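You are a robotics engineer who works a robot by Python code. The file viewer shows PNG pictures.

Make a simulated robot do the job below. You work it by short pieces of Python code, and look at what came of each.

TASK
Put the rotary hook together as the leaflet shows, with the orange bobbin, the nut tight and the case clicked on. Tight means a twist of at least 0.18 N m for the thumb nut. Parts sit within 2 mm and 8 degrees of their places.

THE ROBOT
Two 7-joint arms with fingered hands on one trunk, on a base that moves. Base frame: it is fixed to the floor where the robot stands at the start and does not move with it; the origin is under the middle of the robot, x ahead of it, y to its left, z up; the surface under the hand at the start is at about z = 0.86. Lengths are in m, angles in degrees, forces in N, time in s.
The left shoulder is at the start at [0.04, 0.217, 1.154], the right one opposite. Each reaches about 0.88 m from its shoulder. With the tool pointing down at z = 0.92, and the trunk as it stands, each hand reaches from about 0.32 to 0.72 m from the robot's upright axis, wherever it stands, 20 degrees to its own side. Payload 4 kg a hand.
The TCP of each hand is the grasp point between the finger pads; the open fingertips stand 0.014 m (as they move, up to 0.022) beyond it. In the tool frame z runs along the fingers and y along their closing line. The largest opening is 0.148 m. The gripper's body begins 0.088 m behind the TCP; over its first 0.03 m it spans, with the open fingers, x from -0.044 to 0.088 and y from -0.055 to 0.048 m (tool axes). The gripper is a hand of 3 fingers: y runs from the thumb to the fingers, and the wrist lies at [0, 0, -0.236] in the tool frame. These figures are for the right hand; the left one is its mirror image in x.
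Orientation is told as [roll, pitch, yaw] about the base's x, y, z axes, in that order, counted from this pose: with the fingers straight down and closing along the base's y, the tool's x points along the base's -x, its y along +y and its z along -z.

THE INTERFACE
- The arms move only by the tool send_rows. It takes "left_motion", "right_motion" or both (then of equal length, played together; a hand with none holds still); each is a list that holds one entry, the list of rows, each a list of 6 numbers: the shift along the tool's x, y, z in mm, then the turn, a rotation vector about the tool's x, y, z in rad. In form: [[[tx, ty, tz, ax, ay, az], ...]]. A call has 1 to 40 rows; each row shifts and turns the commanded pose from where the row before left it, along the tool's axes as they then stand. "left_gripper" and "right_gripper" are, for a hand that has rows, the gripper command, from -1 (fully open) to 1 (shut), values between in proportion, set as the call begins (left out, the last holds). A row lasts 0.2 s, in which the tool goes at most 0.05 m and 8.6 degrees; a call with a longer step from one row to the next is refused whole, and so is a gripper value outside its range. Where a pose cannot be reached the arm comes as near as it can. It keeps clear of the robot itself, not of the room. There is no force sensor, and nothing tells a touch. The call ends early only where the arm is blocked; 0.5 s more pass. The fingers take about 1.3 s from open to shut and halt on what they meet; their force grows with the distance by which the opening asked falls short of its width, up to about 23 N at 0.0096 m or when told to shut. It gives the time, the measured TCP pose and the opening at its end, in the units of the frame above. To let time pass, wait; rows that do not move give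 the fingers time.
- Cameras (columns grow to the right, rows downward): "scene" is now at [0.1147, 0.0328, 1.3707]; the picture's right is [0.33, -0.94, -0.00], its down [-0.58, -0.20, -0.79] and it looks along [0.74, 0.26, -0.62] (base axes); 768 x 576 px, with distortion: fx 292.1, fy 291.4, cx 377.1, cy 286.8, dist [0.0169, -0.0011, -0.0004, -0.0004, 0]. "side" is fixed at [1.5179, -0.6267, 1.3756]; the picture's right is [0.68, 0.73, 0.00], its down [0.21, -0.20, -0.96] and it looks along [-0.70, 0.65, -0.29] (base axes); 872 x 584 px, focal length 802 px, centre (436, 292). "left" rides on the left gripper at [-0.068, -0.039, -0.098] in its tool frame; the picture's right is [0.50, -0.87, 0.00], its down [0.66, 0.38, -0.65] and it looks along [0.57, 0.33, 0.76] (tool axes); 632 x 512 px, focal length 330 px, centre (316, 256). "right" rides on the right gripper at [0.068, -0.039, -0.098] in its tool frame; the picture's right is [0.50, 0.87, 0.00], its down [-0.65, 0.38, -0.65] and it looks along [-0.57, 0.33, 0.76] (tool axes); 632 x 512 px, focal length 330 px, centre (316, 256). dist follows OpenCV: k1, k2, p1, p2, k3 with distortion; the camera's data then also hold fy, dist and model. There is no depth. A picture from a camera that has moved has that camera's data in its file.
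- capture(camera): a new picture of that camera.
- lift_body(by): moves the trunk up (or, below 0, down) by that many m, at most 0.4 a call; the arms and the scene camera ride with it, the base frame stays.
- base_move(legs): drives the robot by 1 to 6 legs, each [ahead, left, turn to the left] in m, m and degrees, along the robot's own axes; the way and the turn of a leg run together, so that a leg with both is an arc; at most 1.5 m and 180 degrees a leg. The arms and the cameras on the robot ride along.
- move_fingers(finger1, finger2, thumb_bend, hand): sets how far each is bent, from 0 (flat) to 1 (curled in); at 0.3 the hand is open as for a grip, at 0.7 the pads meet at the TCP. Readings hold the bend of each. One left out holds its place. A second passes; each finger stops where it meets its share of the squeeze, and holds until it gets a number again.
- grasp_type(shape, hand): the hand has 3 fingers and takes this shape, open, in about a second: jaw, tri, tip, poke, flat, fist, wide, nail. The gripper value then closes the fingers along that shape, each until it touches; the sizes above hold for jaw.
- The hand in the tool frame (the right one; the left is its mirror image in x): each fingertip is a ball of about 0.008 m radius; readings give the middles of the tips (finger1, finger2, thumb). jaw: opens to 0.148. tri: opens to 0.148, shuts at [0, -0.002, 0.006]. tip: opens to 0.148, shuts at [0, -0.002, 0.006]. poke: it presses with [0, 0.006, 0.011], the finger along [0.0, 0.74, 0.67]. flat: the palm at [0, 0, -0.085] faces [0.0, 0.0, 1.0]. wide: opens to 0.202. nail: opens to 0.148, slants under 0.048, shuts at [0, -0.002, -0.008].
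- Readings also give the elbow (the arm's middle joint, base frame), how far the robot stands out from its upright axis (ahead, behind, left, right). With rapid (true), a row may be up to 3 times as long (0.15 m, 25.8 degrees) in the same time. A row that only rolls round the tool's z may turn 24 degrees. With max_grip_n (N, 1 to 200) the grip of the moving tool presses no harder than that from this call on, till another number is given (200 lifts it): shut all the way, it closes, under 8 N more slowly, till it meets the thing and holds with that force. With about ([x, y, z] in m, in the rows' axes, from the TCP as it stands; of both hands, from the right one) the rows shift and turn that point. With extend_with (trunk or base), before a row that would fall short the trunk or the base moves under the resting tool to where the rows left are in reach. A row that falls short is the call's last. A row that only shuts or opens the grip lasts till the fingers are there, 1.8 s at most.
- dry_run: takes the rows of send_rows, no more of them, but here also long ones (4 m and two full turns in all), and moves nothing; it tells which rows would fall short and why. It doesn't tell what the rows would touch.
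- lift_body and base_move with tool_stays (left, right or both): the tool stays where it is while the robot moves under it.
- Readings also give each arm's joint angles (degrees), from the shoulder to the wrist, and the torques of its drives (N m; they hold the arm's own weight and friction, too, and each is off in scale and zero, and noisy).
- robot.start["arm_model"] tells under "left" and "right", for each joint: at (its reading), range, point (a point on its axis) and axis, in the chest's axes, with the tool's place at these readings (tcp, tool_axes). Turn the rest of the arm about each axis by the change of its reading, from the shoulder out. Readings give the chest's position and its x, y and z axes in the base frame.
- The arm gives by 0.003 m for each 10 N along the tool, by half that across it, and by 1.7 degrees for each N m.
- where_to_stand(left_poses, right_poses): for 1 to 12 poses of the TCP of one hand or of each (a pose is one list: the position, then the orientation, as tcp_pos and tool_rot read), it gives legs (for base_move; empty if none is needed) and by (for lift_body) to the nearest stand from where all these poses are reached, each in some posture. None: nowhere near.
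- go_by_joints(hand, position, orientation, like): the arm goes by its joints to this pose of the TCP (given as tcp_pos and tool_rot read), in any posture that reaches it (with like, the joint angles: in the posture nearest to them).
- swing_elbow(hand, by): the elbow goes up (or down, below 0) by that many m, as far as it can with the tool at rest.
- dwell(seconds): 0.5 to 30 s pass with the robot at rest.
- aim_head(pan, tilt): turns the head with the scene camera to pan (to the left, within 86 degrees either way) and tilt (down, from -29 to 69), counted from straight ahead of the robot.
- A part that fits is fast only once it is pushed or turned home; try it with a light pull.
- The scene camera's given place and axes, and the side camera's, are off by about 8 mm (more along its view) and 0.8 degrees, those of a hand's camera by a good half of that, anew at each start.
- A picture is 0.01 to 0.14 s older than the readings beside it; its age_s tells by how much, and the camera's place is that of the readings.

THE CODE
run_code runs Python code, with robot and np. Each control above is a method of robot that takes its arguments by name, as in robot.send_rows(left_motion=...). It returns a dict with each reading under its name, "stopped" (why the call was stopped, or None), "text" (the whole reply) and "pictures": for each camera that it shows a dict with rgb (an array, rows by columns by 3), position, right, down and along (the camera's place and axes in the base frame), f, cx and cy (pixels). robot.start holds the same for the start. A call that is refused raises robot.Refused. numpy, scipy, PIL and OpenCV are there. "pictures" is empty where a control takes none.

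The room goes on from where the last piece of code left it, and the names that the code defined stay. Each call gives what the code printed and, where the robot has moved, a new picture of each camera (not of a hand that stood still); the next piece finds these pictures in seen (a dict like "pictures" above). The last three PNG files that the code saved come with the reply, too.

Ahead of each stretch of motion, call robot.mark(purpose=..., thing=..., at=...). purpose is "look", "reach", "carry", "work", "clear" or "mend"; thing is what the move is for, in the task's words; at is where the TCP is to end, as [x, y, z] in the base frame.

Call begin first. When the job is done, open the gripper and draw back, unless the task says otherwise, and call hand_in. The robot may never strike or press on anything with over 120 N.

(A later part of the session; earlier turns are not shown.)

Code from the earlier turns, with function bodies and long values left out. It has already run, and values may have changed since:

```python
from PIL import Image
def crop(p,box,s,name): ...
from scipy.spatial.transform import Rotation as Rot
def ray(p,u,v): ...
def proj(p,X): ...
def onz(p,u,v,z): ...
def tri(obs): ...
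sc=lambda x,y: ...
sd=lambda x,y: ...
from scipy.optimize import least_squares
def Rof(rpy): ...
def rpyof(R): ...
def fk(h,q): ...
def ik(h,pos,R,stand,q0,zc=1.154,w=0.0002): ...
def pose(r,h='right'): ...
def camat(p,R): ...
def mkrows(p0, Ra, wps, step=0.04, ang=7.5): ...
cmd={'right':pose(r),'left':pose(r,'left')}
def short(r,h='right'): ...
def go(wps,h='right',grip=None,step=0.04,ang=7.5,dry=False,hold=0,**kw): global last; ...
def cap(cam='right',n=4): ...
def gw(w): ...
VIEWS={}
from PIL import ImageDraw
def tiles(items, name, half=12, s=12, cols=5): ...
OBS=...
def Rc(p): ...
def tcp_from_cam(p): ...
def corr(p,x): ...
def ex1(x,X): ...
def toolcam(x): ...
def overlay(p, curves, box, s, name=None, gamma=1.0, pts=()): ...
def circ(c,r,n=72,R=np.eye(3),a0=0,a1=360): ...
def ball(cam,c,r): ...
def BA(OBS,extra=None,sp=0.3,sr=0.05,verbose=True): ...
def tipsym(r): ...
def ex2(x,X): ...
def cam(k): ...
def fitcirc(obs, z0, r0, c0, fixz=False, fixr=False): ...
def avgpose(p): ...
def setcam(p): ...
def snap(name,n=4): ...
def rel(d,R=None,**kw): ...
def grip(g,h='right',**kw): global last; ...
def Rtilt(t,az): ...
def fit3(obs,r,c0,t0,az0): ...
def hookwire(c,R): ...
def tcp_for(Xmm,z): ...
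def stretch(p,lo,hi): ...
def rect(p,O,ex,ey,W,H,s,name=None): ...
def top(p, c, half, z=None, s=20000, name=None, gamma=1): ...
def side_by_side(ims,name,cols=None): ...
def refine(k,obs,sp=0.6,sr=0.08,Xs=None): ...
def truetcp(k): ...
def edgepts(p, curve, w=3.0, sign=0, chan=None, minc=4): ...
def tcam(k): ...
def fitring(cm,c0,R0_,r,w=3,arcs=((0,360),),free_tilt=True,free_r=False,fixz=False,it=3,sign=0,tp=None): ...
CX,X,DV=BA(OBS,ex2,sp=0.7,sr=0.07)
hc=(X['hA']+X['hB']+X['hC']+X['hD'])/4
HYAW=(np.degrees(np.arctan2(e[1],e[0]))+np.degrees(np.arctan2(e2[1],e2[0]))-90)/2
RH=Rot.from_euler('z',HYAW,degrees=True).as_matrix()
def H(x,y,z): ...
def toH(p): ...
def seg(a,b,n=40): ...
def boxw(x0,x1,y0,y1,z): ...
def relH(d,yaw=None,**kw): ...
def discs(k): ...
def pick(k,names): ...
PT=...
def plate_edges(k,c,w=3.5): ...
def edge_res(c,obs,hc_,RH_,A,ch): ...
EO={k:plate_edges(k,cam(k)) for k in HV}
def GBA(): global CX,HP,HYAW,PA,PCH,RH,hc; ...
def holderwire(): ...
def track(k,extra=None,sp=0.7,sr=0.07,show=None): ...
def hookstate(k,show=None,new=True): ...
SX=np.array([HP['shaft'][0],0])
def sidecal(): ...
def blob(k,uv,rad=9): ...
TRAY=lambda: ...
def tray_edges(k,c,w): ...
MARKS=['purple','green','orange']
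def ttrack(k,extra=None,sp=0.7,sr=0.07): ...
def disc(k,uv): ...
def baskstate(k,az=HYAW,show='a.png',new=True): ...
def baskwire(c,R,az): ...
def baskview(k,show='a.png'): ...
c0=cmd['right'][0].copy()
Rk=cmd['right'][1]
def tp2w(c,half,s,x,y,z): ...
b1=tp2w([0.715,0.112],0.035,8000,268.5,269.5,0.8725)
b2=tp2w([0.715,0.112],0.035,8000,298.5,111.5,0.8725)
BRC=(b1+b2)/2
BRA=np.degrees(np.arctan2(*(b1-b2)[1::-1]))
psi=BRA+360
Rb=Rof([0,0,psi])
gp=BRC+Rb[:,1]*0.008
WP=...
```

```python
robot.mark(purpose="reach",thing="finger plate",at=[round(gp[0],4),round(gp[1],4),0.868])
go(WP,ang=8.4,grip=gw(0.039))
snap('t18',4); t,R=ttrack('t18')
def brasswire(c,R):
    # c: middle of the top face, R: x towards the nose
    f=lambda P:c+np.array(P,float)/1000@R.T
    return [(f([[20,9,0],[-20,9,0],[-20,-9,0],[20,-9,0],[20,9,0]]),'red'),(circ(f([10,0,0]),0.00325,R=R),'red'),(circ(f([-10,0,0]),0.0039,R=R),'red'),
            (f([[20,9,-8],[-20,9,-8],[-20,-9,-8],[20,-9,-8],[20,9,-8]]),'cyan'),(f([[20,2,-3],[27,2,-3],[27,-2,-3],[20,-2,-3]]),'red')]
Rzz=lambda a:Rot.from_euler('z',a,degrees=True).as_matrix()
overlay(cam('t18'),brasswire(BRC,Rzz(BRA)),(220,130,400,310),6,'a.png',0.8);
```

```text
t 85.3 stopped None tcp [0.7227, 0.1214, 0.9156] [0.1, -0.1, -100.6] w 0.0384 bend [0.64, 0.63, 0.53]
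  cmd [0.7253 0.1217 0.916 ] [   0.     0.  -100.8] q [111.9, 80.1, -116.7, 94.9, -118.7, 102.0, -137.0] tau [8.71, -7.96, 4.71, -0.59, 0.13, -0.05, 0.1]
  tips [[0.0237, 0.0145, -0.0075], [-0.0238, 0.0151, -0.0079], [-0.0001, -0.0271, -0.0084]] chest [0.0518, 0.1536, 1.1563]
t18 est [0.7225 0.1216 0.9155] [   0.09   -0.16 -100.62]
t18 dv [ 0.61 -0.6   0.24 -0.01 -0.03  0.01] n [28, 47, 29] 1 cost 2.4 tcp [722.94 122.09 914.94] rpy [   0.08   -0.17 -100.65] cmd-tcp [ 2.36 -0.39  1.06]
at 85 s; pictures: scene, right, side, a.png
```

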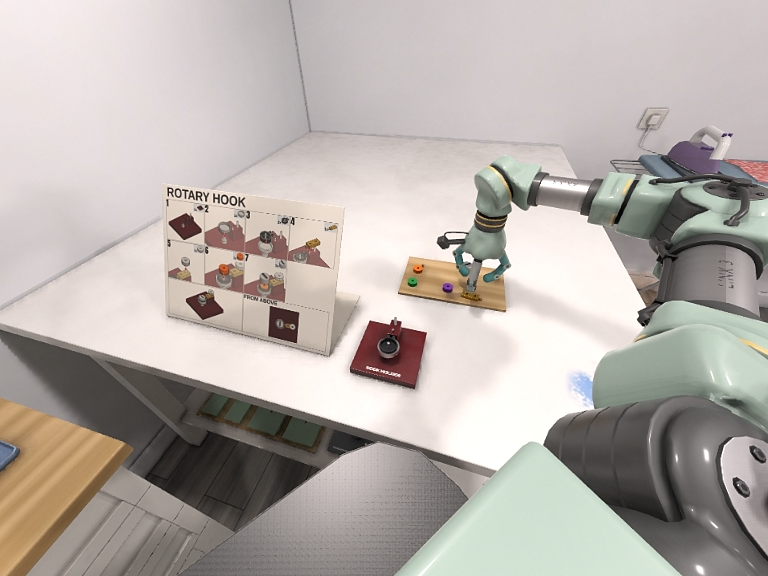

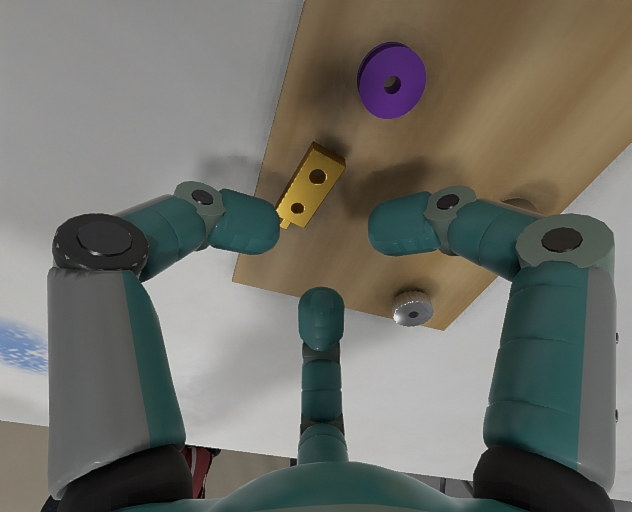

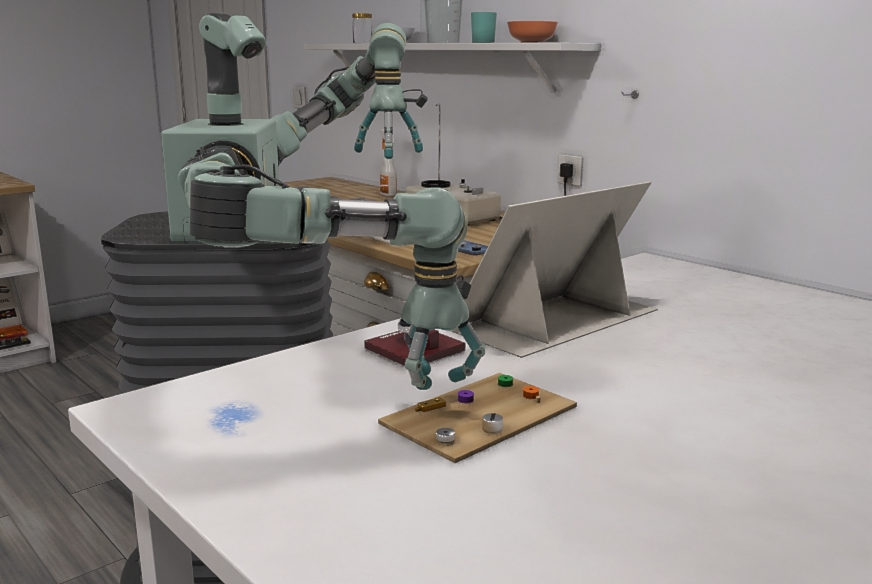

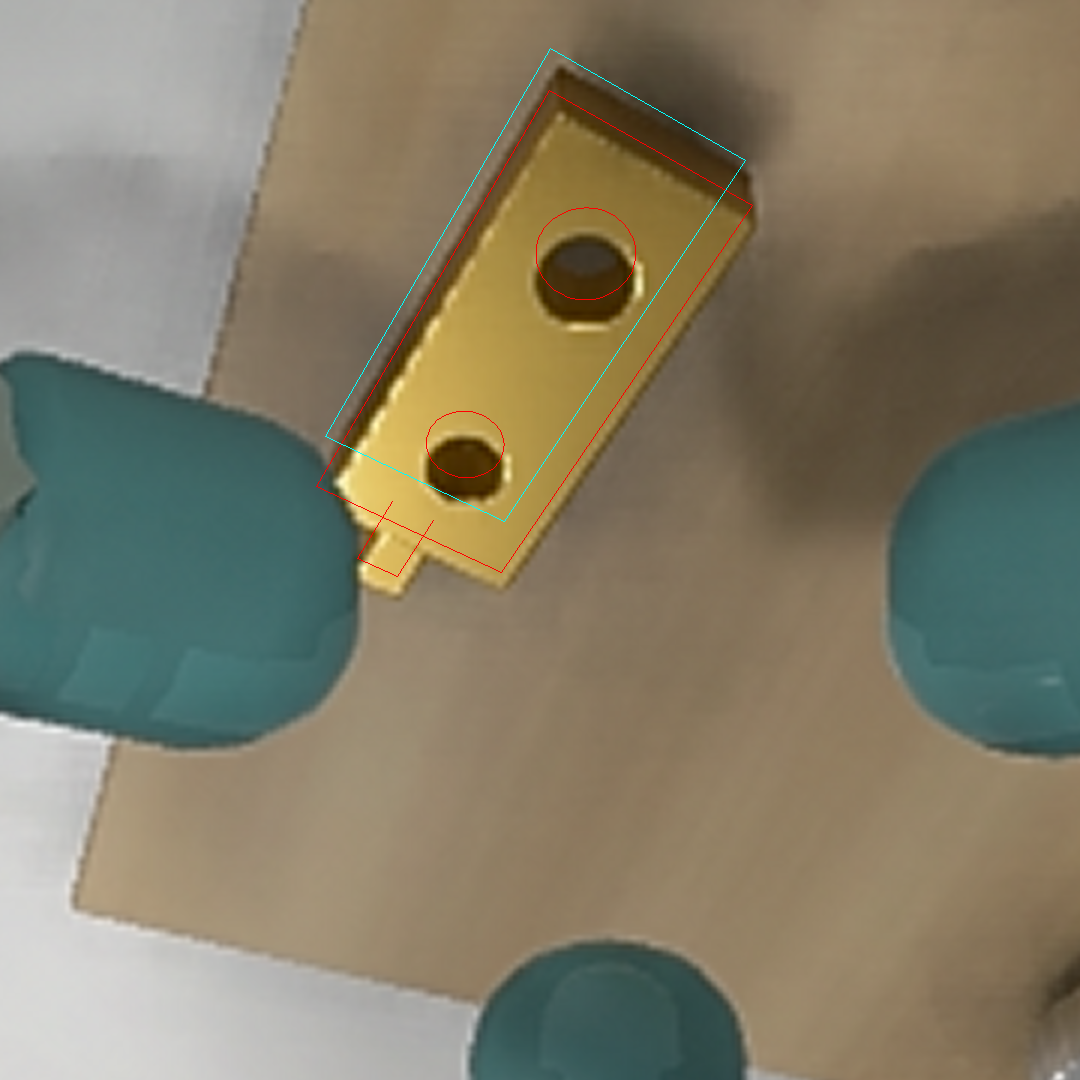

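```python
import time
HV=['h1','h2','h3','h5','h6_2','h7','h8','h10','h12','h13','h15','h21']
for k in HV:
    if k not in EO: EO[k]=plate_edges(k,cam(k))
TVS=['t1','t4','t6','t7','t11','t12','t13','t15_2','t18']
TE={k:tray_edges(k,cam(k),3) for k in TVS}
TP={k:{} for k in TVS+['h1','h2']}
for k in TP:
    for n in MARKS:
        c=cam(k); uv=proj(c,X[n])[0]; dep=(X[n]-c['position'])@c['along']
        if 16<uv[0]<616 and 16<uv[1]<496 and dep>0:
            b=blob(k,uv,int(0.0055/dep*330*1.25)+1)
            if b is not None and np.linalg.norm(np.array(b)-uv)<4: TP[k][n]=b
            elif n in OBS.get(k,{}): TP[k][n]=OBS[k][n]
TP['t18']['purple']=(392.5,85); TP['t18']['nut']=(413.5,314.5); TP['t1']['nut']=OBS['t1']['nut']; TP['t4']['nut']=OBS['t4']['nut']
TP['t12']['bh1']=(380+37.2,110+58.3); TP['t12']['bh2']=(380+26.0,110+90.5); TP['t18']['bh1']=(220+465/6,130+470/6); TP['t18']['bh2']=(220+586/6,130+279/6)
TP['t12']['nut']=tuple(proj(cam('t12'),tp2w(X['nut'],0.035,8000,277.5,273,X['nut'][2]))[0])
X['bh1'],X['bh2']=b1,b2
tiles([(VIEWS['t18'],*uv,n) for n,uv in TP['t18'].items()]+[(VIEWS['t12'],*uv,n) for n,uv in TP['t12'].items()],'a.png',half=14,s=10)
def GBA():
    global CX,hc,RH,HYAW,PA,PCH,HP
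    vs=sorted(set(HV)|set(TP)); tn=sorted({n for o in TP.values() for n in o}); C0=np.array(TRAY())
    z0=np.r_[CX,hc*1000,HYAW,PA,PCH,HP['shaft'][[0,2]],HP['pin'][[0,2]],HP['stud'][[0,2]],C0.mean(0)*1000,0,80,130,np.concatenate([DV[k] for k in vs]),np.concatenate([X[n]*1000 for n in tn])]
    side={k:[int(np.argmin(np.linalg.norm(C0-a,axis=1))) for a,b,q in TE[k]] for k in TE}
    def corners(z): return (z[18:21]+np.array([[-1,1,0],[1,1,0],[1,-1,0],[-1,-1,0]])*[z[22],z[23],0]@Rzz(z[21]).T)/1000
    def f(z):
        x=z[:6]; hc_=z[6:9]/1000; RH_=Rzz(z[9]); A,ch=z[10:12]; C=corners(z)
        hp={'shaft':[z[12],0,z[13]],'pin':[z[14],0,z[15]],'stud':[z[16],0,z[17]]}
        dv=z[24:24+6*len(vs)].reshape(-1,6); Xt=dict(zip(tn,z[24+6*len(vs):].reshape(-1,3)/1000))
        tc=toolcam(x); a=proj(tc,tipsym(0.041)); b=proj(tc,tipsym(0.082))
        res=[x[:3]/3,x[3:]/0.4,[(ch-1)/0.4,((a[0,0]+a[2,0])/2-323)/1,(a[1,0]-321.3)/1,((b[0,0]+b[2,0])/2-323.6)/1,(b[1,0]-320.6)/1,(hc_[2]-0.876)/0.0002],
             np.array([Xt['bh1'][2]-Xt['bh2'][2],Xt['orange'][2]-Xt['purple'][2],Xt['green'][2]-Xt['purple'][2]])/0.0002]
        for i,k in enumerate(vs):
            c=corr(VIEWS[k],x+dv[i]); res+=[dv[i,:3]/0.6,dv[i,3:]/0.06]
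            if k in HV: res+=edge_res(c,EO[k],hc_,RH_,A,ch)
            for n,uv in PT.get(k,{}).items(): res.append((proj(c,hc_+RH_@np.array(hp[n])/1000)[0]-uv)/0.4)
            if TP.get(k): res.append((proj(c,np.array([Xt[n] for n in TP[k]]))-np.array(list(TP[k].values()))).ravel()/0.35)
            if k in TE:
                Rm=np.stack([c['right'],c['down'],c['along']],1)
                for j,(a_,b_,q) in zip(side[k],TE[k]):
                    m=Rm.T@np.cross(C[j]-c['position'],C[(j+1)%4]-c['position']); m/=np.linalg.norm(m[:2])
                    res.append(np.c_[(q-[316,256]),np.full(len(q),330.)]@m/(0.3*np.sqrt(max(1,len(q)/3))))
        return np.concatenate(res)
    s=least_squares(f,z0,loss='soft_l1',max_nfev=12); z=s.x; sd_=np.sqrt(np.diag(np.linalg.inv(s.jac.T@s.jac)))
    print('cost',s.cost,'CX',z[:6],sd_[:6]); print('holder',z[6:18],sd_[6:18].round(2)); print('tray',z[18:24],sd_[18:24].round(2))
    CX=z[:6]; hc=z[6:9]/1000; HYAW=z[9]; RH=Rzz(HYAW); PA,PCH=z[10:12]
    HP={'shaft':np.array([z[12],0,z[13]]),'pin':np.array([z[14],0,z[15]]),'stud':np.array([z[16],0,z[17]])}
    for k,d in zip(vs,z[24:24+6*len(vs)].reshape(-1,6)): DV[k]=d; print(k,d[:3].round(2),end='; ')
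    print()
    for n,q in zip(tn,z[24+6*len(vs):].reshape(-1,3)): X[n]=q/1000; print(n,q.round(1))
    for n in HP: X[n]=H(*HP[n])
    X['tA'],X['tB'],X['tC'],X['tD']=corners(z)
t0=time.time(); GBA(); print(time.time()-t0)
```

```text
cost 67.30532105253556 CX [-3.274  -2.5563 -5.0456  0.0612  0.2     0.0208] [0.205  0.4539 0.7363 0.0359 0.0631 0.0643]
holder [506.234  274.2879 875.9356  -1.0753  64.6059   1.029  -15.0444  18.4317  21.023   38.6042  41.066   52.0397] [0.22 0.24 0.22 0.09 0.25 0.4  0.23 0.67 0.17 0.47 0.23 0.51]
tray [771.4941 169.1704 864.5586   0.094   79.9851 129.971 ] [0.29 0.33 0.88 0.09 0.21 0.35]
h1 [-0.44  0.16  0.38]; h10 [-0.17  0.44  0.21]; h12 [-0.45 -0.15 -0.41]; h13 [-0.39 -0.85  0.  ]; h15 [0.12 0.34 0.07]; h2 [-0.48  0.29 -0.01]; h21 [-0.67  0.01  0.05]; h3 [-0.35  0.12 -0.12]; h5 [ 0.15  0.17 -0.12]; h6_2 [ 0.41 -0.43  0.03]; h7 [ 0.03  0.43 -0.97]; h8 [ 0.34 -0.32 -0.15]; t1 [ 0.02 -0.98  0.33]; t11 [-0.16 -0.42  1.02]; t12 [-0.19 -0.35  1.01]; t13 [ 0.22 -0.4   0.01]; t15_2 [ 0.17 -0.35 -0.12]; t18 [ 0.51 -0.75  0.01]; t4 [ 0.09 -0.2   0.2 ]; t6 [ 0.32 -0.12  0.5 ]; t7 [-0.31 -0.34  0.72]; 
bh1 [713.9 112.4 873.1]
bh2 [717.6 132.2 873.1]
green [731.3 269.  876.1]
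nut [807.9  63.2 879.1]
orange [788.4 264.2 876.3]
purple [731.4 178.9 876.2]
21.89994764328003
at 85 s; pictures: a.png
```

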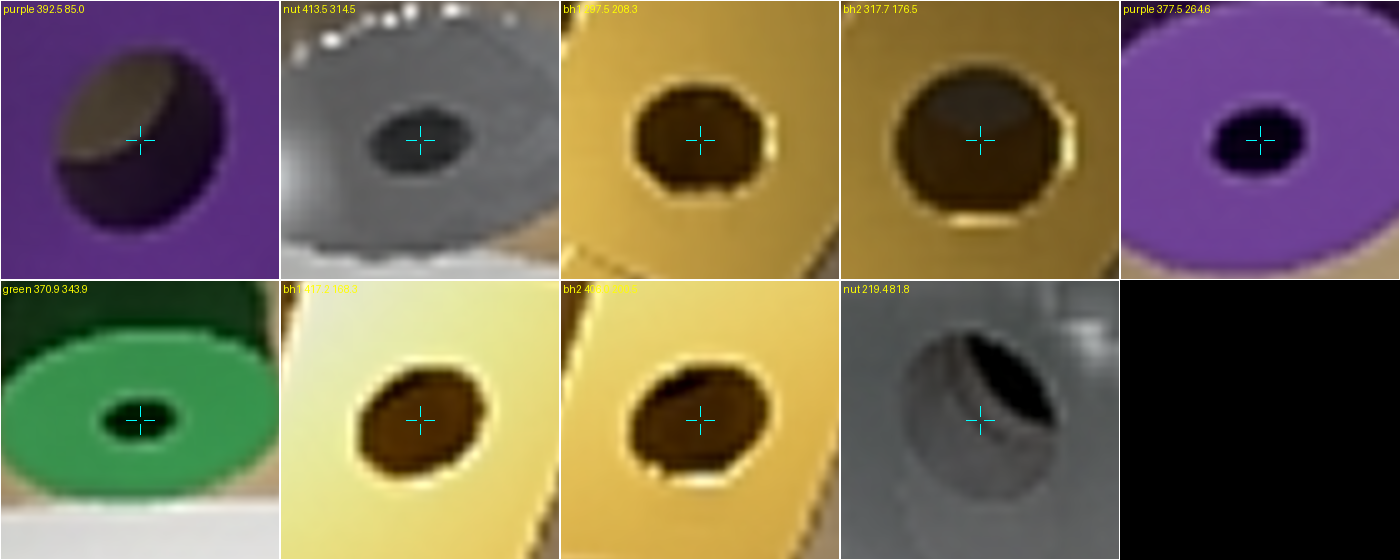

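```python
BRC=(X['bh1']+X['bh2'])/2; BRA=np.degrees(np.arctan2(*(X['bh1']-X['bh2'])[1::-1])); print(BRC,BRA)
t,R=truetcp('t18'); OFF=cmd['right'][0]-t; OFF[2]=0.0007
Rb=Rof([0,0,BRA-0.1]); gp=BRC+Rb[:,1]*0.007
go([(np.r_[gp[:2],0.882]+OFF,Rb,0.017),(np.r_[gp[:2],0.8682]+OFF,Rb,0.005)])
snap('t19',3); t,R=ttrack('t19'); print('brass in tool',R.T@(BRC-t)*1000)
overlay(cam('t19'),brasswire(BRC,Rzz(BRA)),(220,160,420,340),5,'a.png',0.8);
```

```text
[0.7157 0.1223 0.8731] -100.635104568849
t 86.7 stopped None tcp [0.7213, 0.1203, 0.8685] [0.0, -0.1, -100.6] w 0.0384 bend [0.64, 0.63, 0.53]
  cmd [0.725  0.1203 0.8689] [   0.    -0.  -100.7] q [104.6, 79.7, -117.0, 94.3, -115.9, 92.2, -132.6] tau [8.11, -6.17, 4.3, -0.88, 0.24, -0.25, 0.15]
  tips [[0.0237, 0.0145, -0.0075], [-0.0238, 0.0151, -0.0079], [-0.0001, -0.0271, -0.0084]] chest [0.0519, 0.1537, 1.1563]
t19 est [0.7211 0.1205 0.8686] [  -0.02   -0.18 -100.57]
t19 dv [ 1.21 -0.85  0.22 -0.01  0.03  0.07] n [6, 47, 32] 1 cost 4.2 tcp [722.13 121.37 867.93] rpy [   0.04   -0.16 -100.6 ] cmd-tcp [ 2.91 -1.06  0.97]
brass in tool [-0.3103 -6.4677 -5.2154]
at 87 s; pictures: scene, right, side, a.png
```

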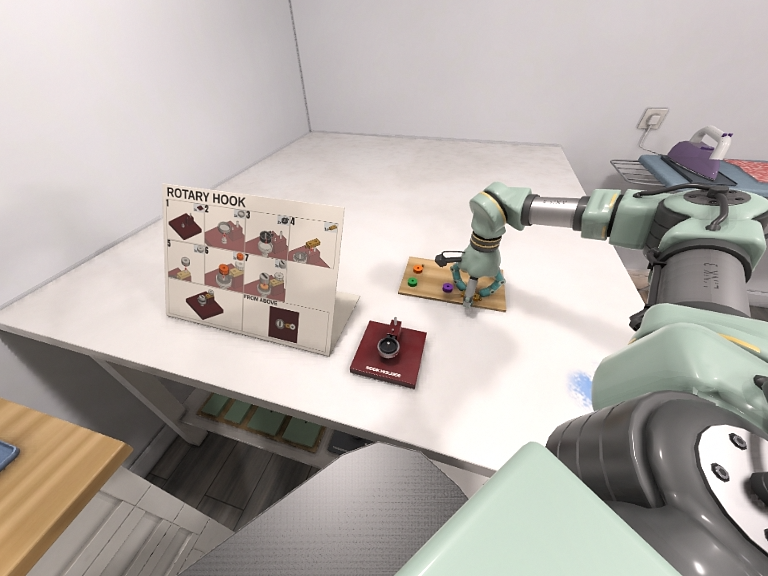

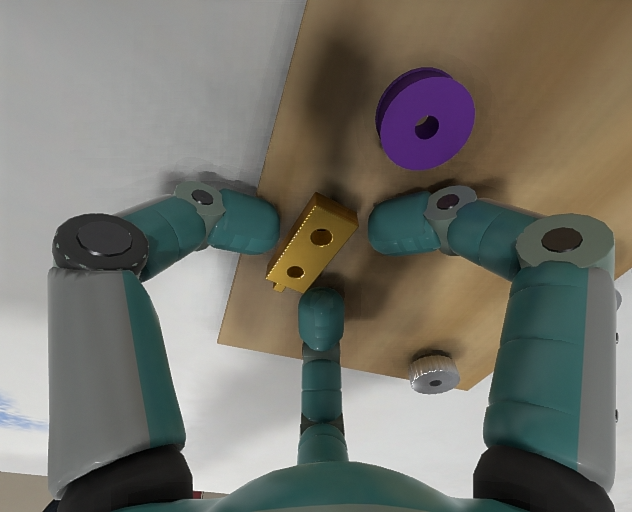

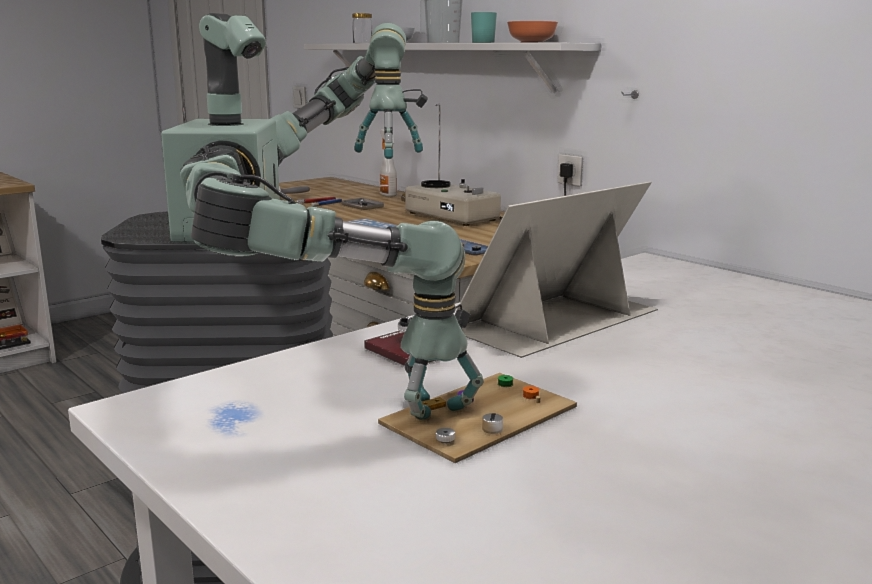

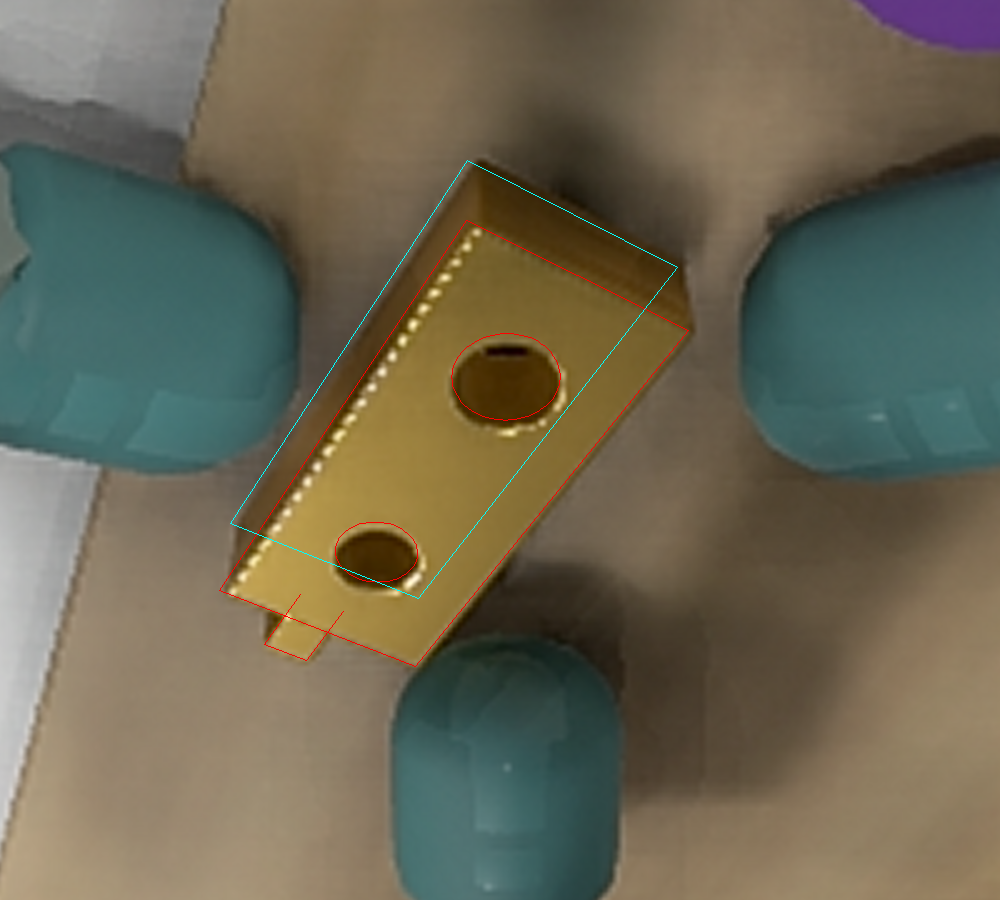

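```python
rel(Rb[:,1]*0.0018-Rb[:,0]*0.0003)
grip(gw(0.010),max_grip_n=5)
pa=snap('t20',2); ttrack('t20')
overlay(cam('t20'),brasswire(BRC,Rzz(BRA)),(220,160,420,340),5,'a.png',0.8);
```

```text
t 87.3 stopped None tcp [0.7238, 0.1198, 0.8684] [0.0, -0.1, -100.6] w 0.0384 bend [0.64, 0.63, 0.53]
  cmd [0.7267 0.1197 0.8689] [   0.    -0.  -100.7] q [104.7, 79.7, -117.0, 93.9, -115.9, 92.3, -133.2] tau [8.8, -4.84, 4.63, -1.07, 0.19, -0.1, 0.08]
  tips [[0.0237, 0.0145, -0.0075], [-0.0238, 0.0151, -0.0079], [-0.0001, -0.0271, -0.0084]] chest [0.0519, 0.1536, 1.1563]
t 88.6 stopped None tcp [0.7238, 0.1199, 0.8681] [0.1, -0.1, -100.6] w 0.0239 bend [0.7, 0.7, 0.57]
  cmd [0.7267 0.1197 0.8689] [   0.    -0.  -100.7] q [104.6, 79.7, -117.0, 93.9, -115.9, 92.2, -133.1] tau [8.95, -5.5, 4.61, -0.47, 0.16, -0.13, 0.14]
  tips [[0.0156, 0.0097, -0.0096], [-0.0147, 0.0101, -0.0089], [0.0003, -0.0207, -0.0078]] chest [0.0518, 0.1536, 1.1563]
t20 est [0.7243 0.12   0.8688] [   0.1    -0.16 -100.61]
t20 dv [-0.43 -0.55  0.69  0.02 -0.    0.01] n [4, 46, 29] 1 cost 2.2 tcp [723.84 119.9  867.9 ] rpy [   0.1    -0.14 -100.62] cmd-tcp [ 2.91 -0.21  1.  ]
at 89 s; pictures: scene, right, side, a.png
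```

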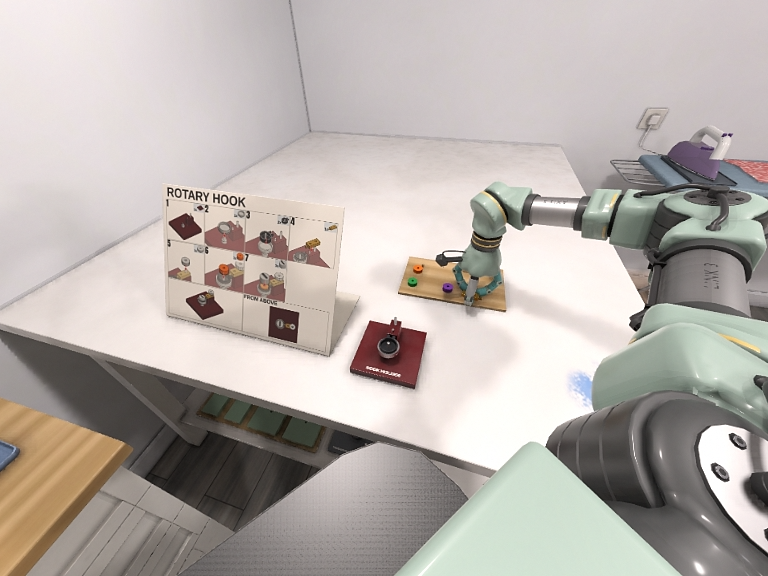

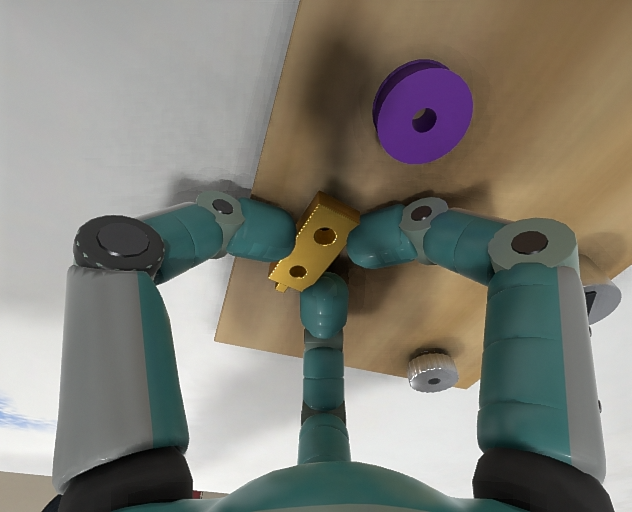

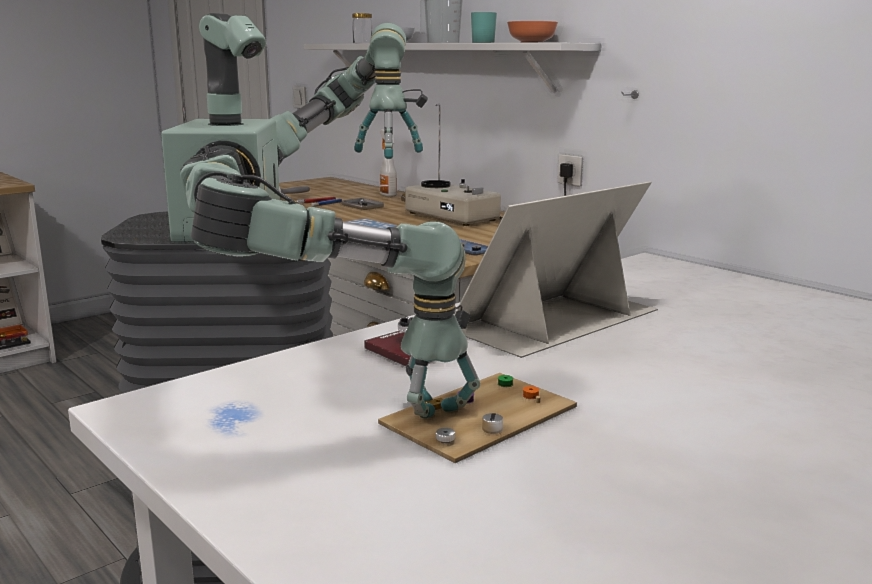

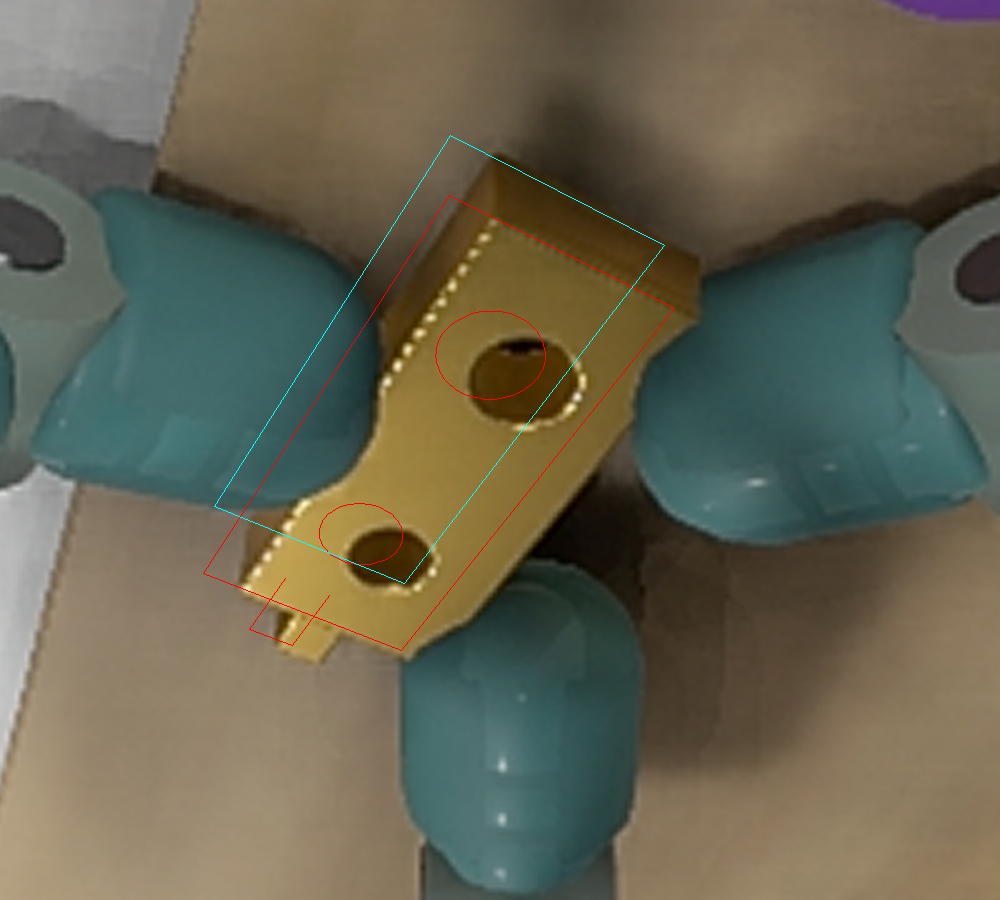

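```python
robot.mark(purpose="carry",thing="finger plate",at=H(31,-5,35).round(4).tolist())
rel([0,0,0.009],step=0.0045)
snap('t21',4); t,R=ttrack('t21')
side_by_side([overlay(VIEWS[k],[],(250,175,390,315),6,gamma=0.7) for k in('t20','t21')],'a.png')
crop(cap('side'),(385,360,495,440),10,'b.png')
```

```text
t 89.5 stopped None tcp [0.7248, 0.1196, 0.8781] [0.1, -0.1, -100.6] w 0.0235 bend [0.71, 0.7, 0.56]
  cmd [0.7267 0.1197 0.8779] [   0.     0.  -100.7] q [105.7, 79.9, -116.6, 94.0, -116.5, 94.2, -134.0] tau [8.6, -5.65, 4.66, -0.72, 0.16, -0.02, 0.07]
  tips [[0.0156, 0.0089, -0.0084], [-0.0156, 0.0087, -0.009], [0.0003, -0.0207, -0.0078]] chest [0.0519, 0.1536, 1.1563]
t21 est [0.7244 0.12   0.878 ] [   0.07   -0.14 -100.56]
t21 dv [-0.11 -0.68  0.85 -0.   -0.    0.03] n [8, 47, 33] 1 cost 2.9 tcp [724.33 119.92 876.93] rpy [   0.08   -0.13 -100.58] cmd-tcp [ 2.42 -0.24  0.97]
at 89 s; pictures: scene, right, side, a.png, b.png
```

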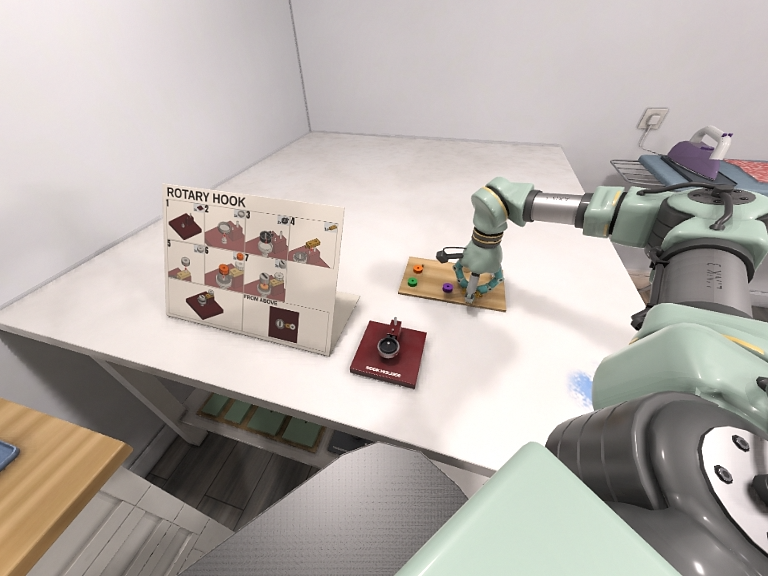

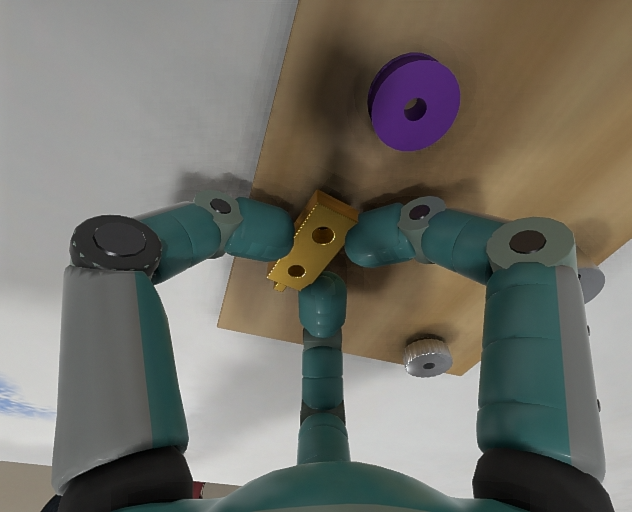

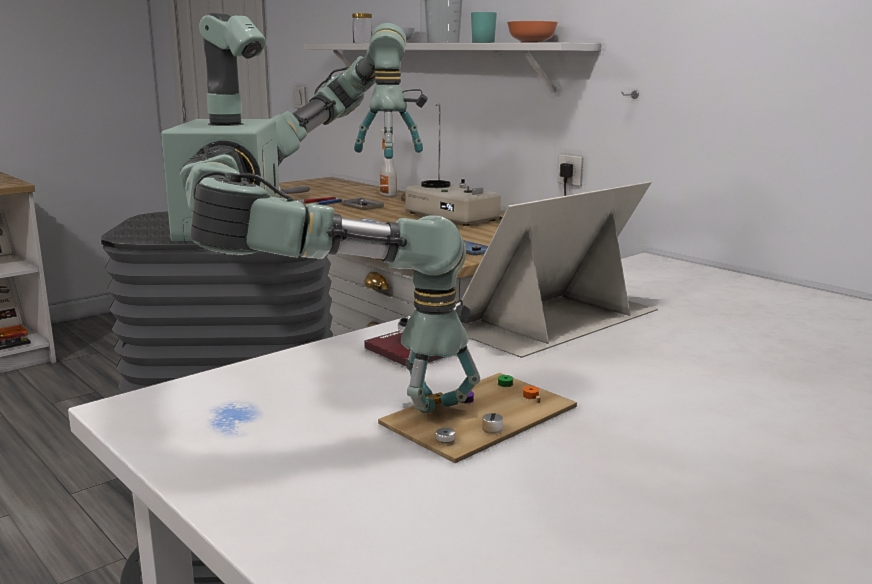

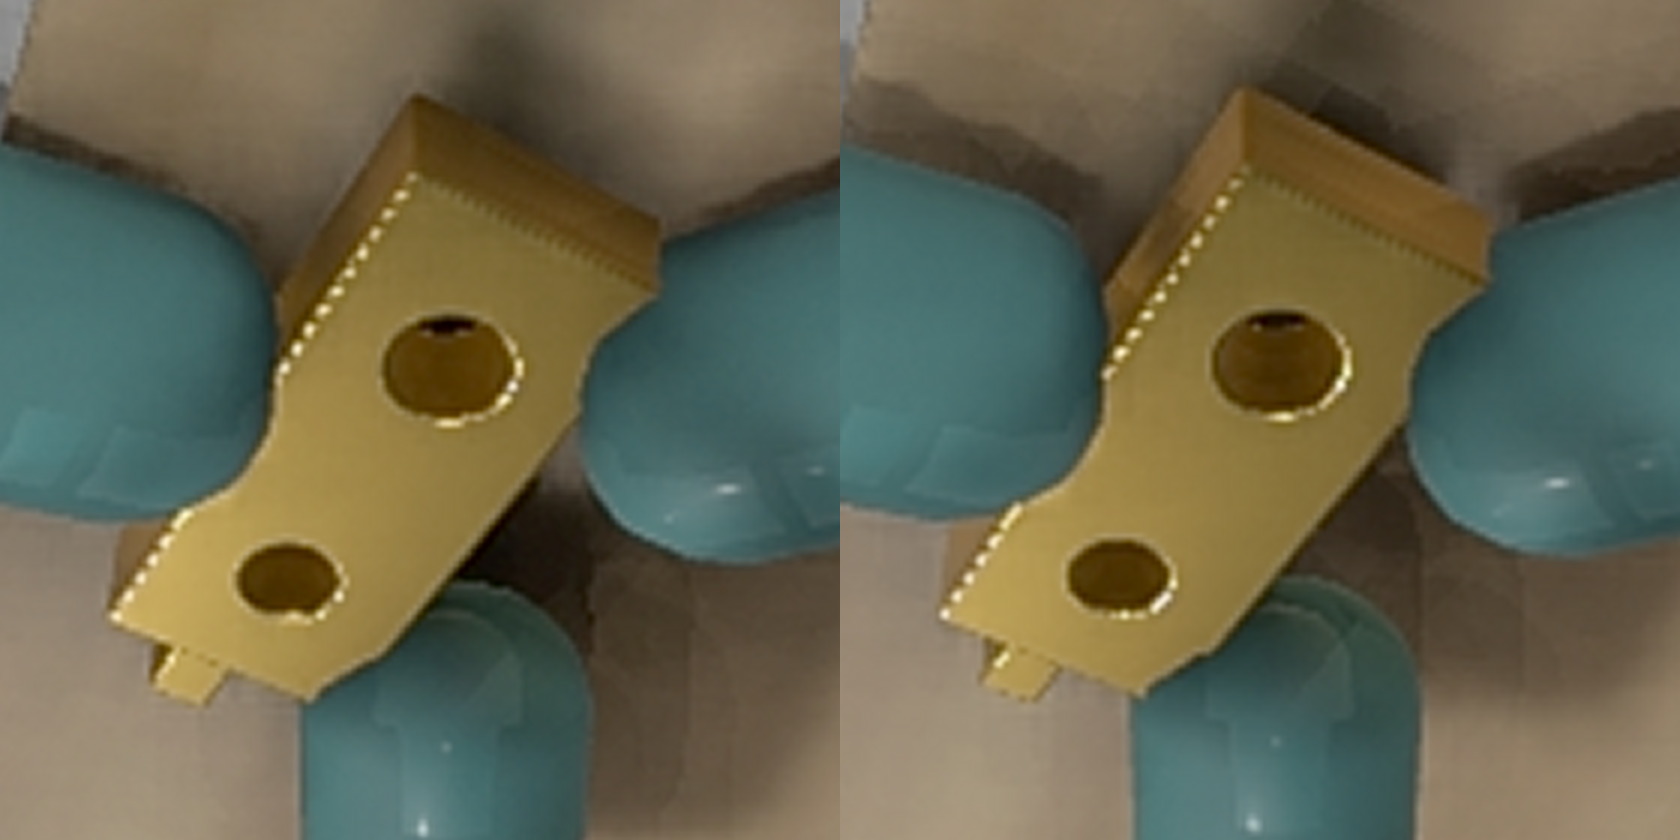

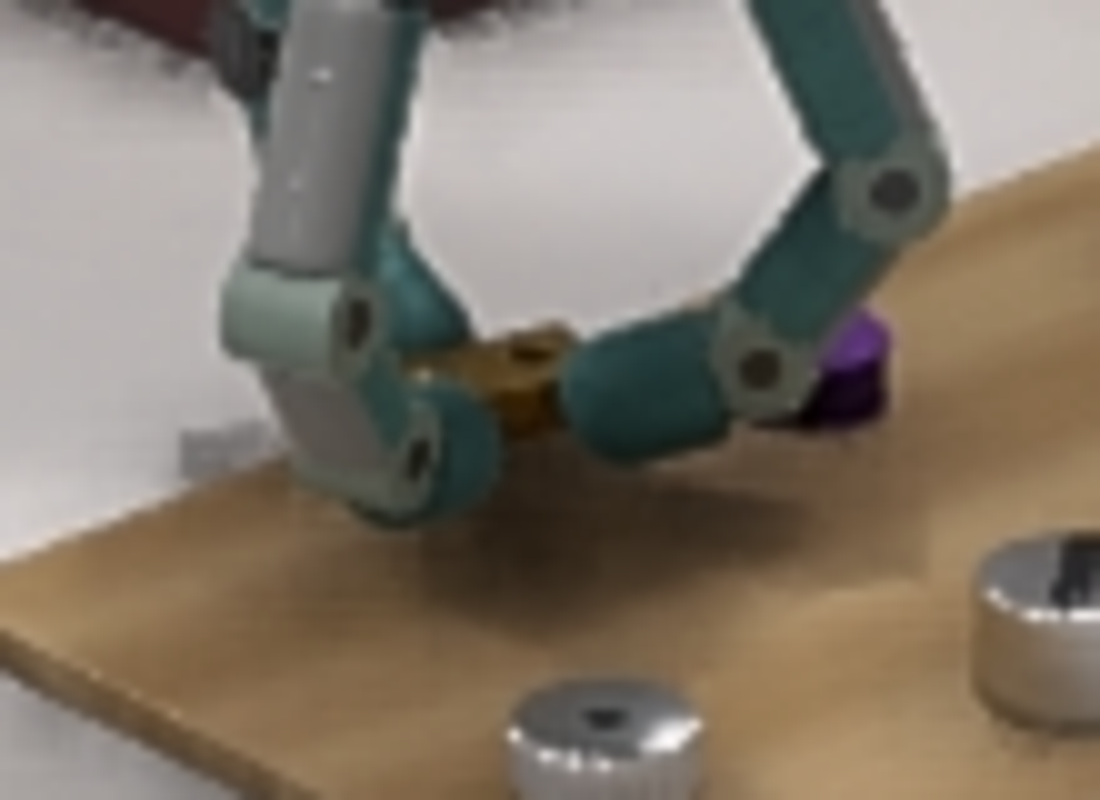

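```python
BM=np.array([[-19.8,-8.8,0],[-19.8,8.8,0],[19.8,-8.8,0],[19.8,8.8,0],[-20,-9,-8],[-20,9,-8],[-10,0,0],[10,0,0]])/1000
def pnp(cm,M,uv,c0,R0_,sig=0.35,st=3):
    def f(a):
        R=R0_@Rot.from_rotvec(a[3:],degrees=True).as_matrix()
        return np.r_[(proj(cm,a[:3]/1000+M@R.T)-uv).ravel()/sig,a[3:5]/st]
    s=least_squares(f,np.r_[np.array(c0)*1000,0,0,0],loss='soft_l1'); a=s.x
    print('pnp',a.round(2),'res',(s.fun[:-2]*sig).round(1)); return a[:3]/1000,R0_@Rot.from_rotvec(a[3:],degrees=True).as_matrix()
uv19=np.array([(477,227),(692,328),(227,594),(419,667),(480,159),(685,262),(508,386),(378,559)])/5+[220,160]
c,Rr=pnp(cam('t19'),BM,uv19,BRC,Rzz(BRA))
uv21=np.array([(406,168),(650,285),(99,618),(306,695),(405,86),(650,217),(440,363),(282,577)])/6+[250,175]
RB0=np.diag([-1.,1,-1])
cB,RB=pnp(tcam('t21'),BM,uv21,[0,-0.005,-0.005],RB0)
```

```text
pnp [715.9  123.15 874.34  -1.53  -0.12  -0.19] res [-0.2 -0.2  0.4  0.6 -0.4  0.2  0.  -0.1 -1.6  0.1 -0.1  0.7  1.1 -1.3  0.6 -0.6]
pnp [ 1.29 -6.33 -6.01 -2.81 -0.89 -1.16] res [-0.  -0.   2.1  1.6 -1.1 -0.3  3.   1.  -1.4  0.5 -0.5 -0.   1.  -1.6 -0.  -1.6]
at 89 s; pictures: none, as the robot has not moved
```

```python
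def topR(p,c,R,hx,hy,s,gamma=0.8):
    im=rect(p,c+R@np.array([-hx,hy,0]),R[:,0],-R[:,1],2*hx,2*hy,s)
    im=Image.fromarray((255*(im/255.)**gamma).astype(np.uint8)); d=ImageDraw.Draw(im)
    for x in(-20,-10,0,10,20,27): d.line([(hx+x/1000)*s,0,(hx+x/1000)*s,im.height],fill='cyan')
    for y in(-9,0,9): d.line([0,(hy+y/1000)*s,im.width,(hy+y/1000)*s],fill='cyan')
    return im
c3=BRC+[0,0,0.0003]
side_by_side([topR(cam(k),c3,Rzz(BRA),0.03,0.014,13000) for k in('t12','t18','t19')]+[topR(tcam('t21'),cB,RB,0.03,0.014,13000)],'a.png',2)
```

```text
at 89 s; pictures: a.png
```

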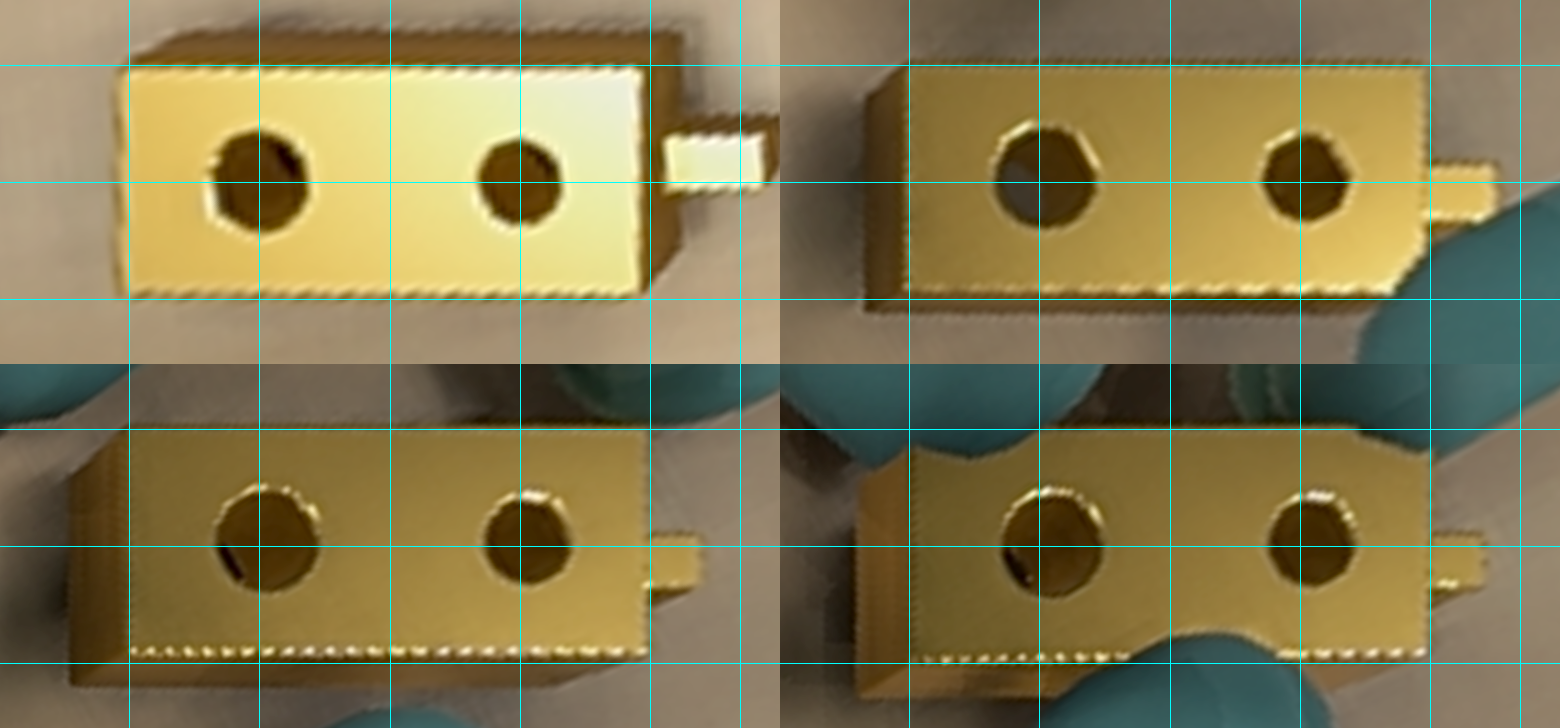

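```python
def holes(k,z=-0.0057,init=None):
    tc=tcam(k); out=[]
    for c0,r in zip(init,(0.0034,0.004)):
        c,_,r_,pts=fitring(tc,[c0[0],c0[1],z],np.eye(3),r,w=2,free_tilt=False,free_r=True,fixz=True,sign=0); out.append(c)
    d=out[0]-out[1]; print('holes',np.array(out)*1000,'dist',np.linalg.norm(d)*1000,'ang',np.degrees(np.arctan2(-d[1],-d[0]))); return out
tc=tcam('t21'); BH=[onz(tc,297.0,271.2,-0.0057),onz(tc,323.3,235.5,-0.0057)]; print(np.array(BH)*1000,np.linalg.norm(BH[0]-BH[1]))
BH2=holes('t21',init=BH)
e1=onz(tc,250+406/6,175+168/6,-0.0057); e2=onz(tc,250+99/6,175+618/6,-0.0057); d=e2-e1; ang=np.degrees(np.arctan2(-d[1],-d[0])); print('edge angle',ang)
```

```text
[[-9.8707 -5.9264 -5.7   ]
 [10.3815 -6.0112 -5.7   ]] 0.02025233355574008
ring c [-9.99 -6.16 -5.7 ] tilt [ 0. -0.] r 3.31 n 91 mad 0.061
ring c [10.24 -6.14 -5.7 ] tilt [0. 0.] r 3.9 n 91 mad 0.047
holes [[-9.9867 -6.1566 -5.7   ]
 [10.2416 -6.1443 -5.7   ]] dist 20.228310301312916 ang 0.034855838802311134
edge angle 0.24644994271561896
at 89 s; pictures: none, as the robot has not moved
```

```python
ZB=-0.0060
Rt=Rof([0,0,180+HYAW]); OFF=np.array([0.0025,0,0.001])
c0=cmd['right'][0].copy(); tgt=H(30.6,-6.25,59.5)
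go([(c0+[0,0,0.016],cmd['right'][1],0.008),(c0+[-0.012,0.008,0.05],Rof([0,0,253]),0.018),([0.68,0.155,0.955],Rof([0,0,236]),0.025),([0.56,0.25,0.96],Rof([0,0,190]),0.028),(tgt+OFF+[0,0,0.016],Rof([0,0,181]),0.016),(tgt+OFF,Rt,0.008)],ang=8)
def brassstate(k,show='a.png'):
    global BH2
    snap(k,3); t,R=track(k); BH2=holes(k,ZB,BH2)
    hp,hs=[toH(t+R@(q+[0,0,0.0083])) for q in BH2]; print('  pin hole',hp.round(2),'stud hole',hs.round(2),'cmdH',toH(cmd['right'][0]).round(2))
    W=[(circ(t+R@q,r),'red') for q,r in zip(BH2,(0.0033,0.0039))]
    overlay(cam(k),W+holderwire(),(230,140,410,320),5.5,show,0.6); return hp,hs
hp,hs=brassstate('h22')
crop(cap('side'),(380,280,480,365),10,'b.png')
```

```text
t 94.2 stopped None tcp [0.5364, 0.267, 0.9366] [0.2, -0.1, 178.8] w 0.0235 bend [0.71, 0.7, 0.56]
  cmd [0.5392 0.2675 0.9364] [ -0.    0.  178.9] q [103.8, 62.0, -104.2, 123.0, -117.5, 102.4, -10.4] tau [10.79, -3.31, 3.72, -0.76, 0.09, -0.27, 0.12]
  tips [[0.0156, 0.0089, -0.0084], [-0.0156, 0.0087, -0.009], [0.0003, -0.0207, -0.0078]] chest [0.0536, 0.1542, 1.1555]
h22 est [0.5371 0.2676 0.9366] [  0.2   -0.12 178.85]
h22 dv [-0.25 -0.85  0.71  0.02 -0.01 -0.01] n [20, 52, 16] cost 2.0 tcpH [30.98 -5.74 59.56] rpy [  0.19  -0.11 178.85]
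ring c [-9.48 -6.09 -6.  ] tilt [0. 0.] r 3.19 n 91 mad 0.06
ring c [10.59 -6.03 -6.  ] tilt [0. 0.] r 3.81 n 91 mad 0.05600000000000001
holes [[-9.483  -6.0922 -6.    ]
 [10.5932 -6.0342 -6.    ]] dist 20.076309682441174 ang 0.16555154712907094
  pin hole [21.5   0.35 57.26] stud hole [41.58  0.27 57.22] cmdH [33.1 -6.2 60.5]
at 94 s; pictures: scene, right, side, a.png, b.png
```

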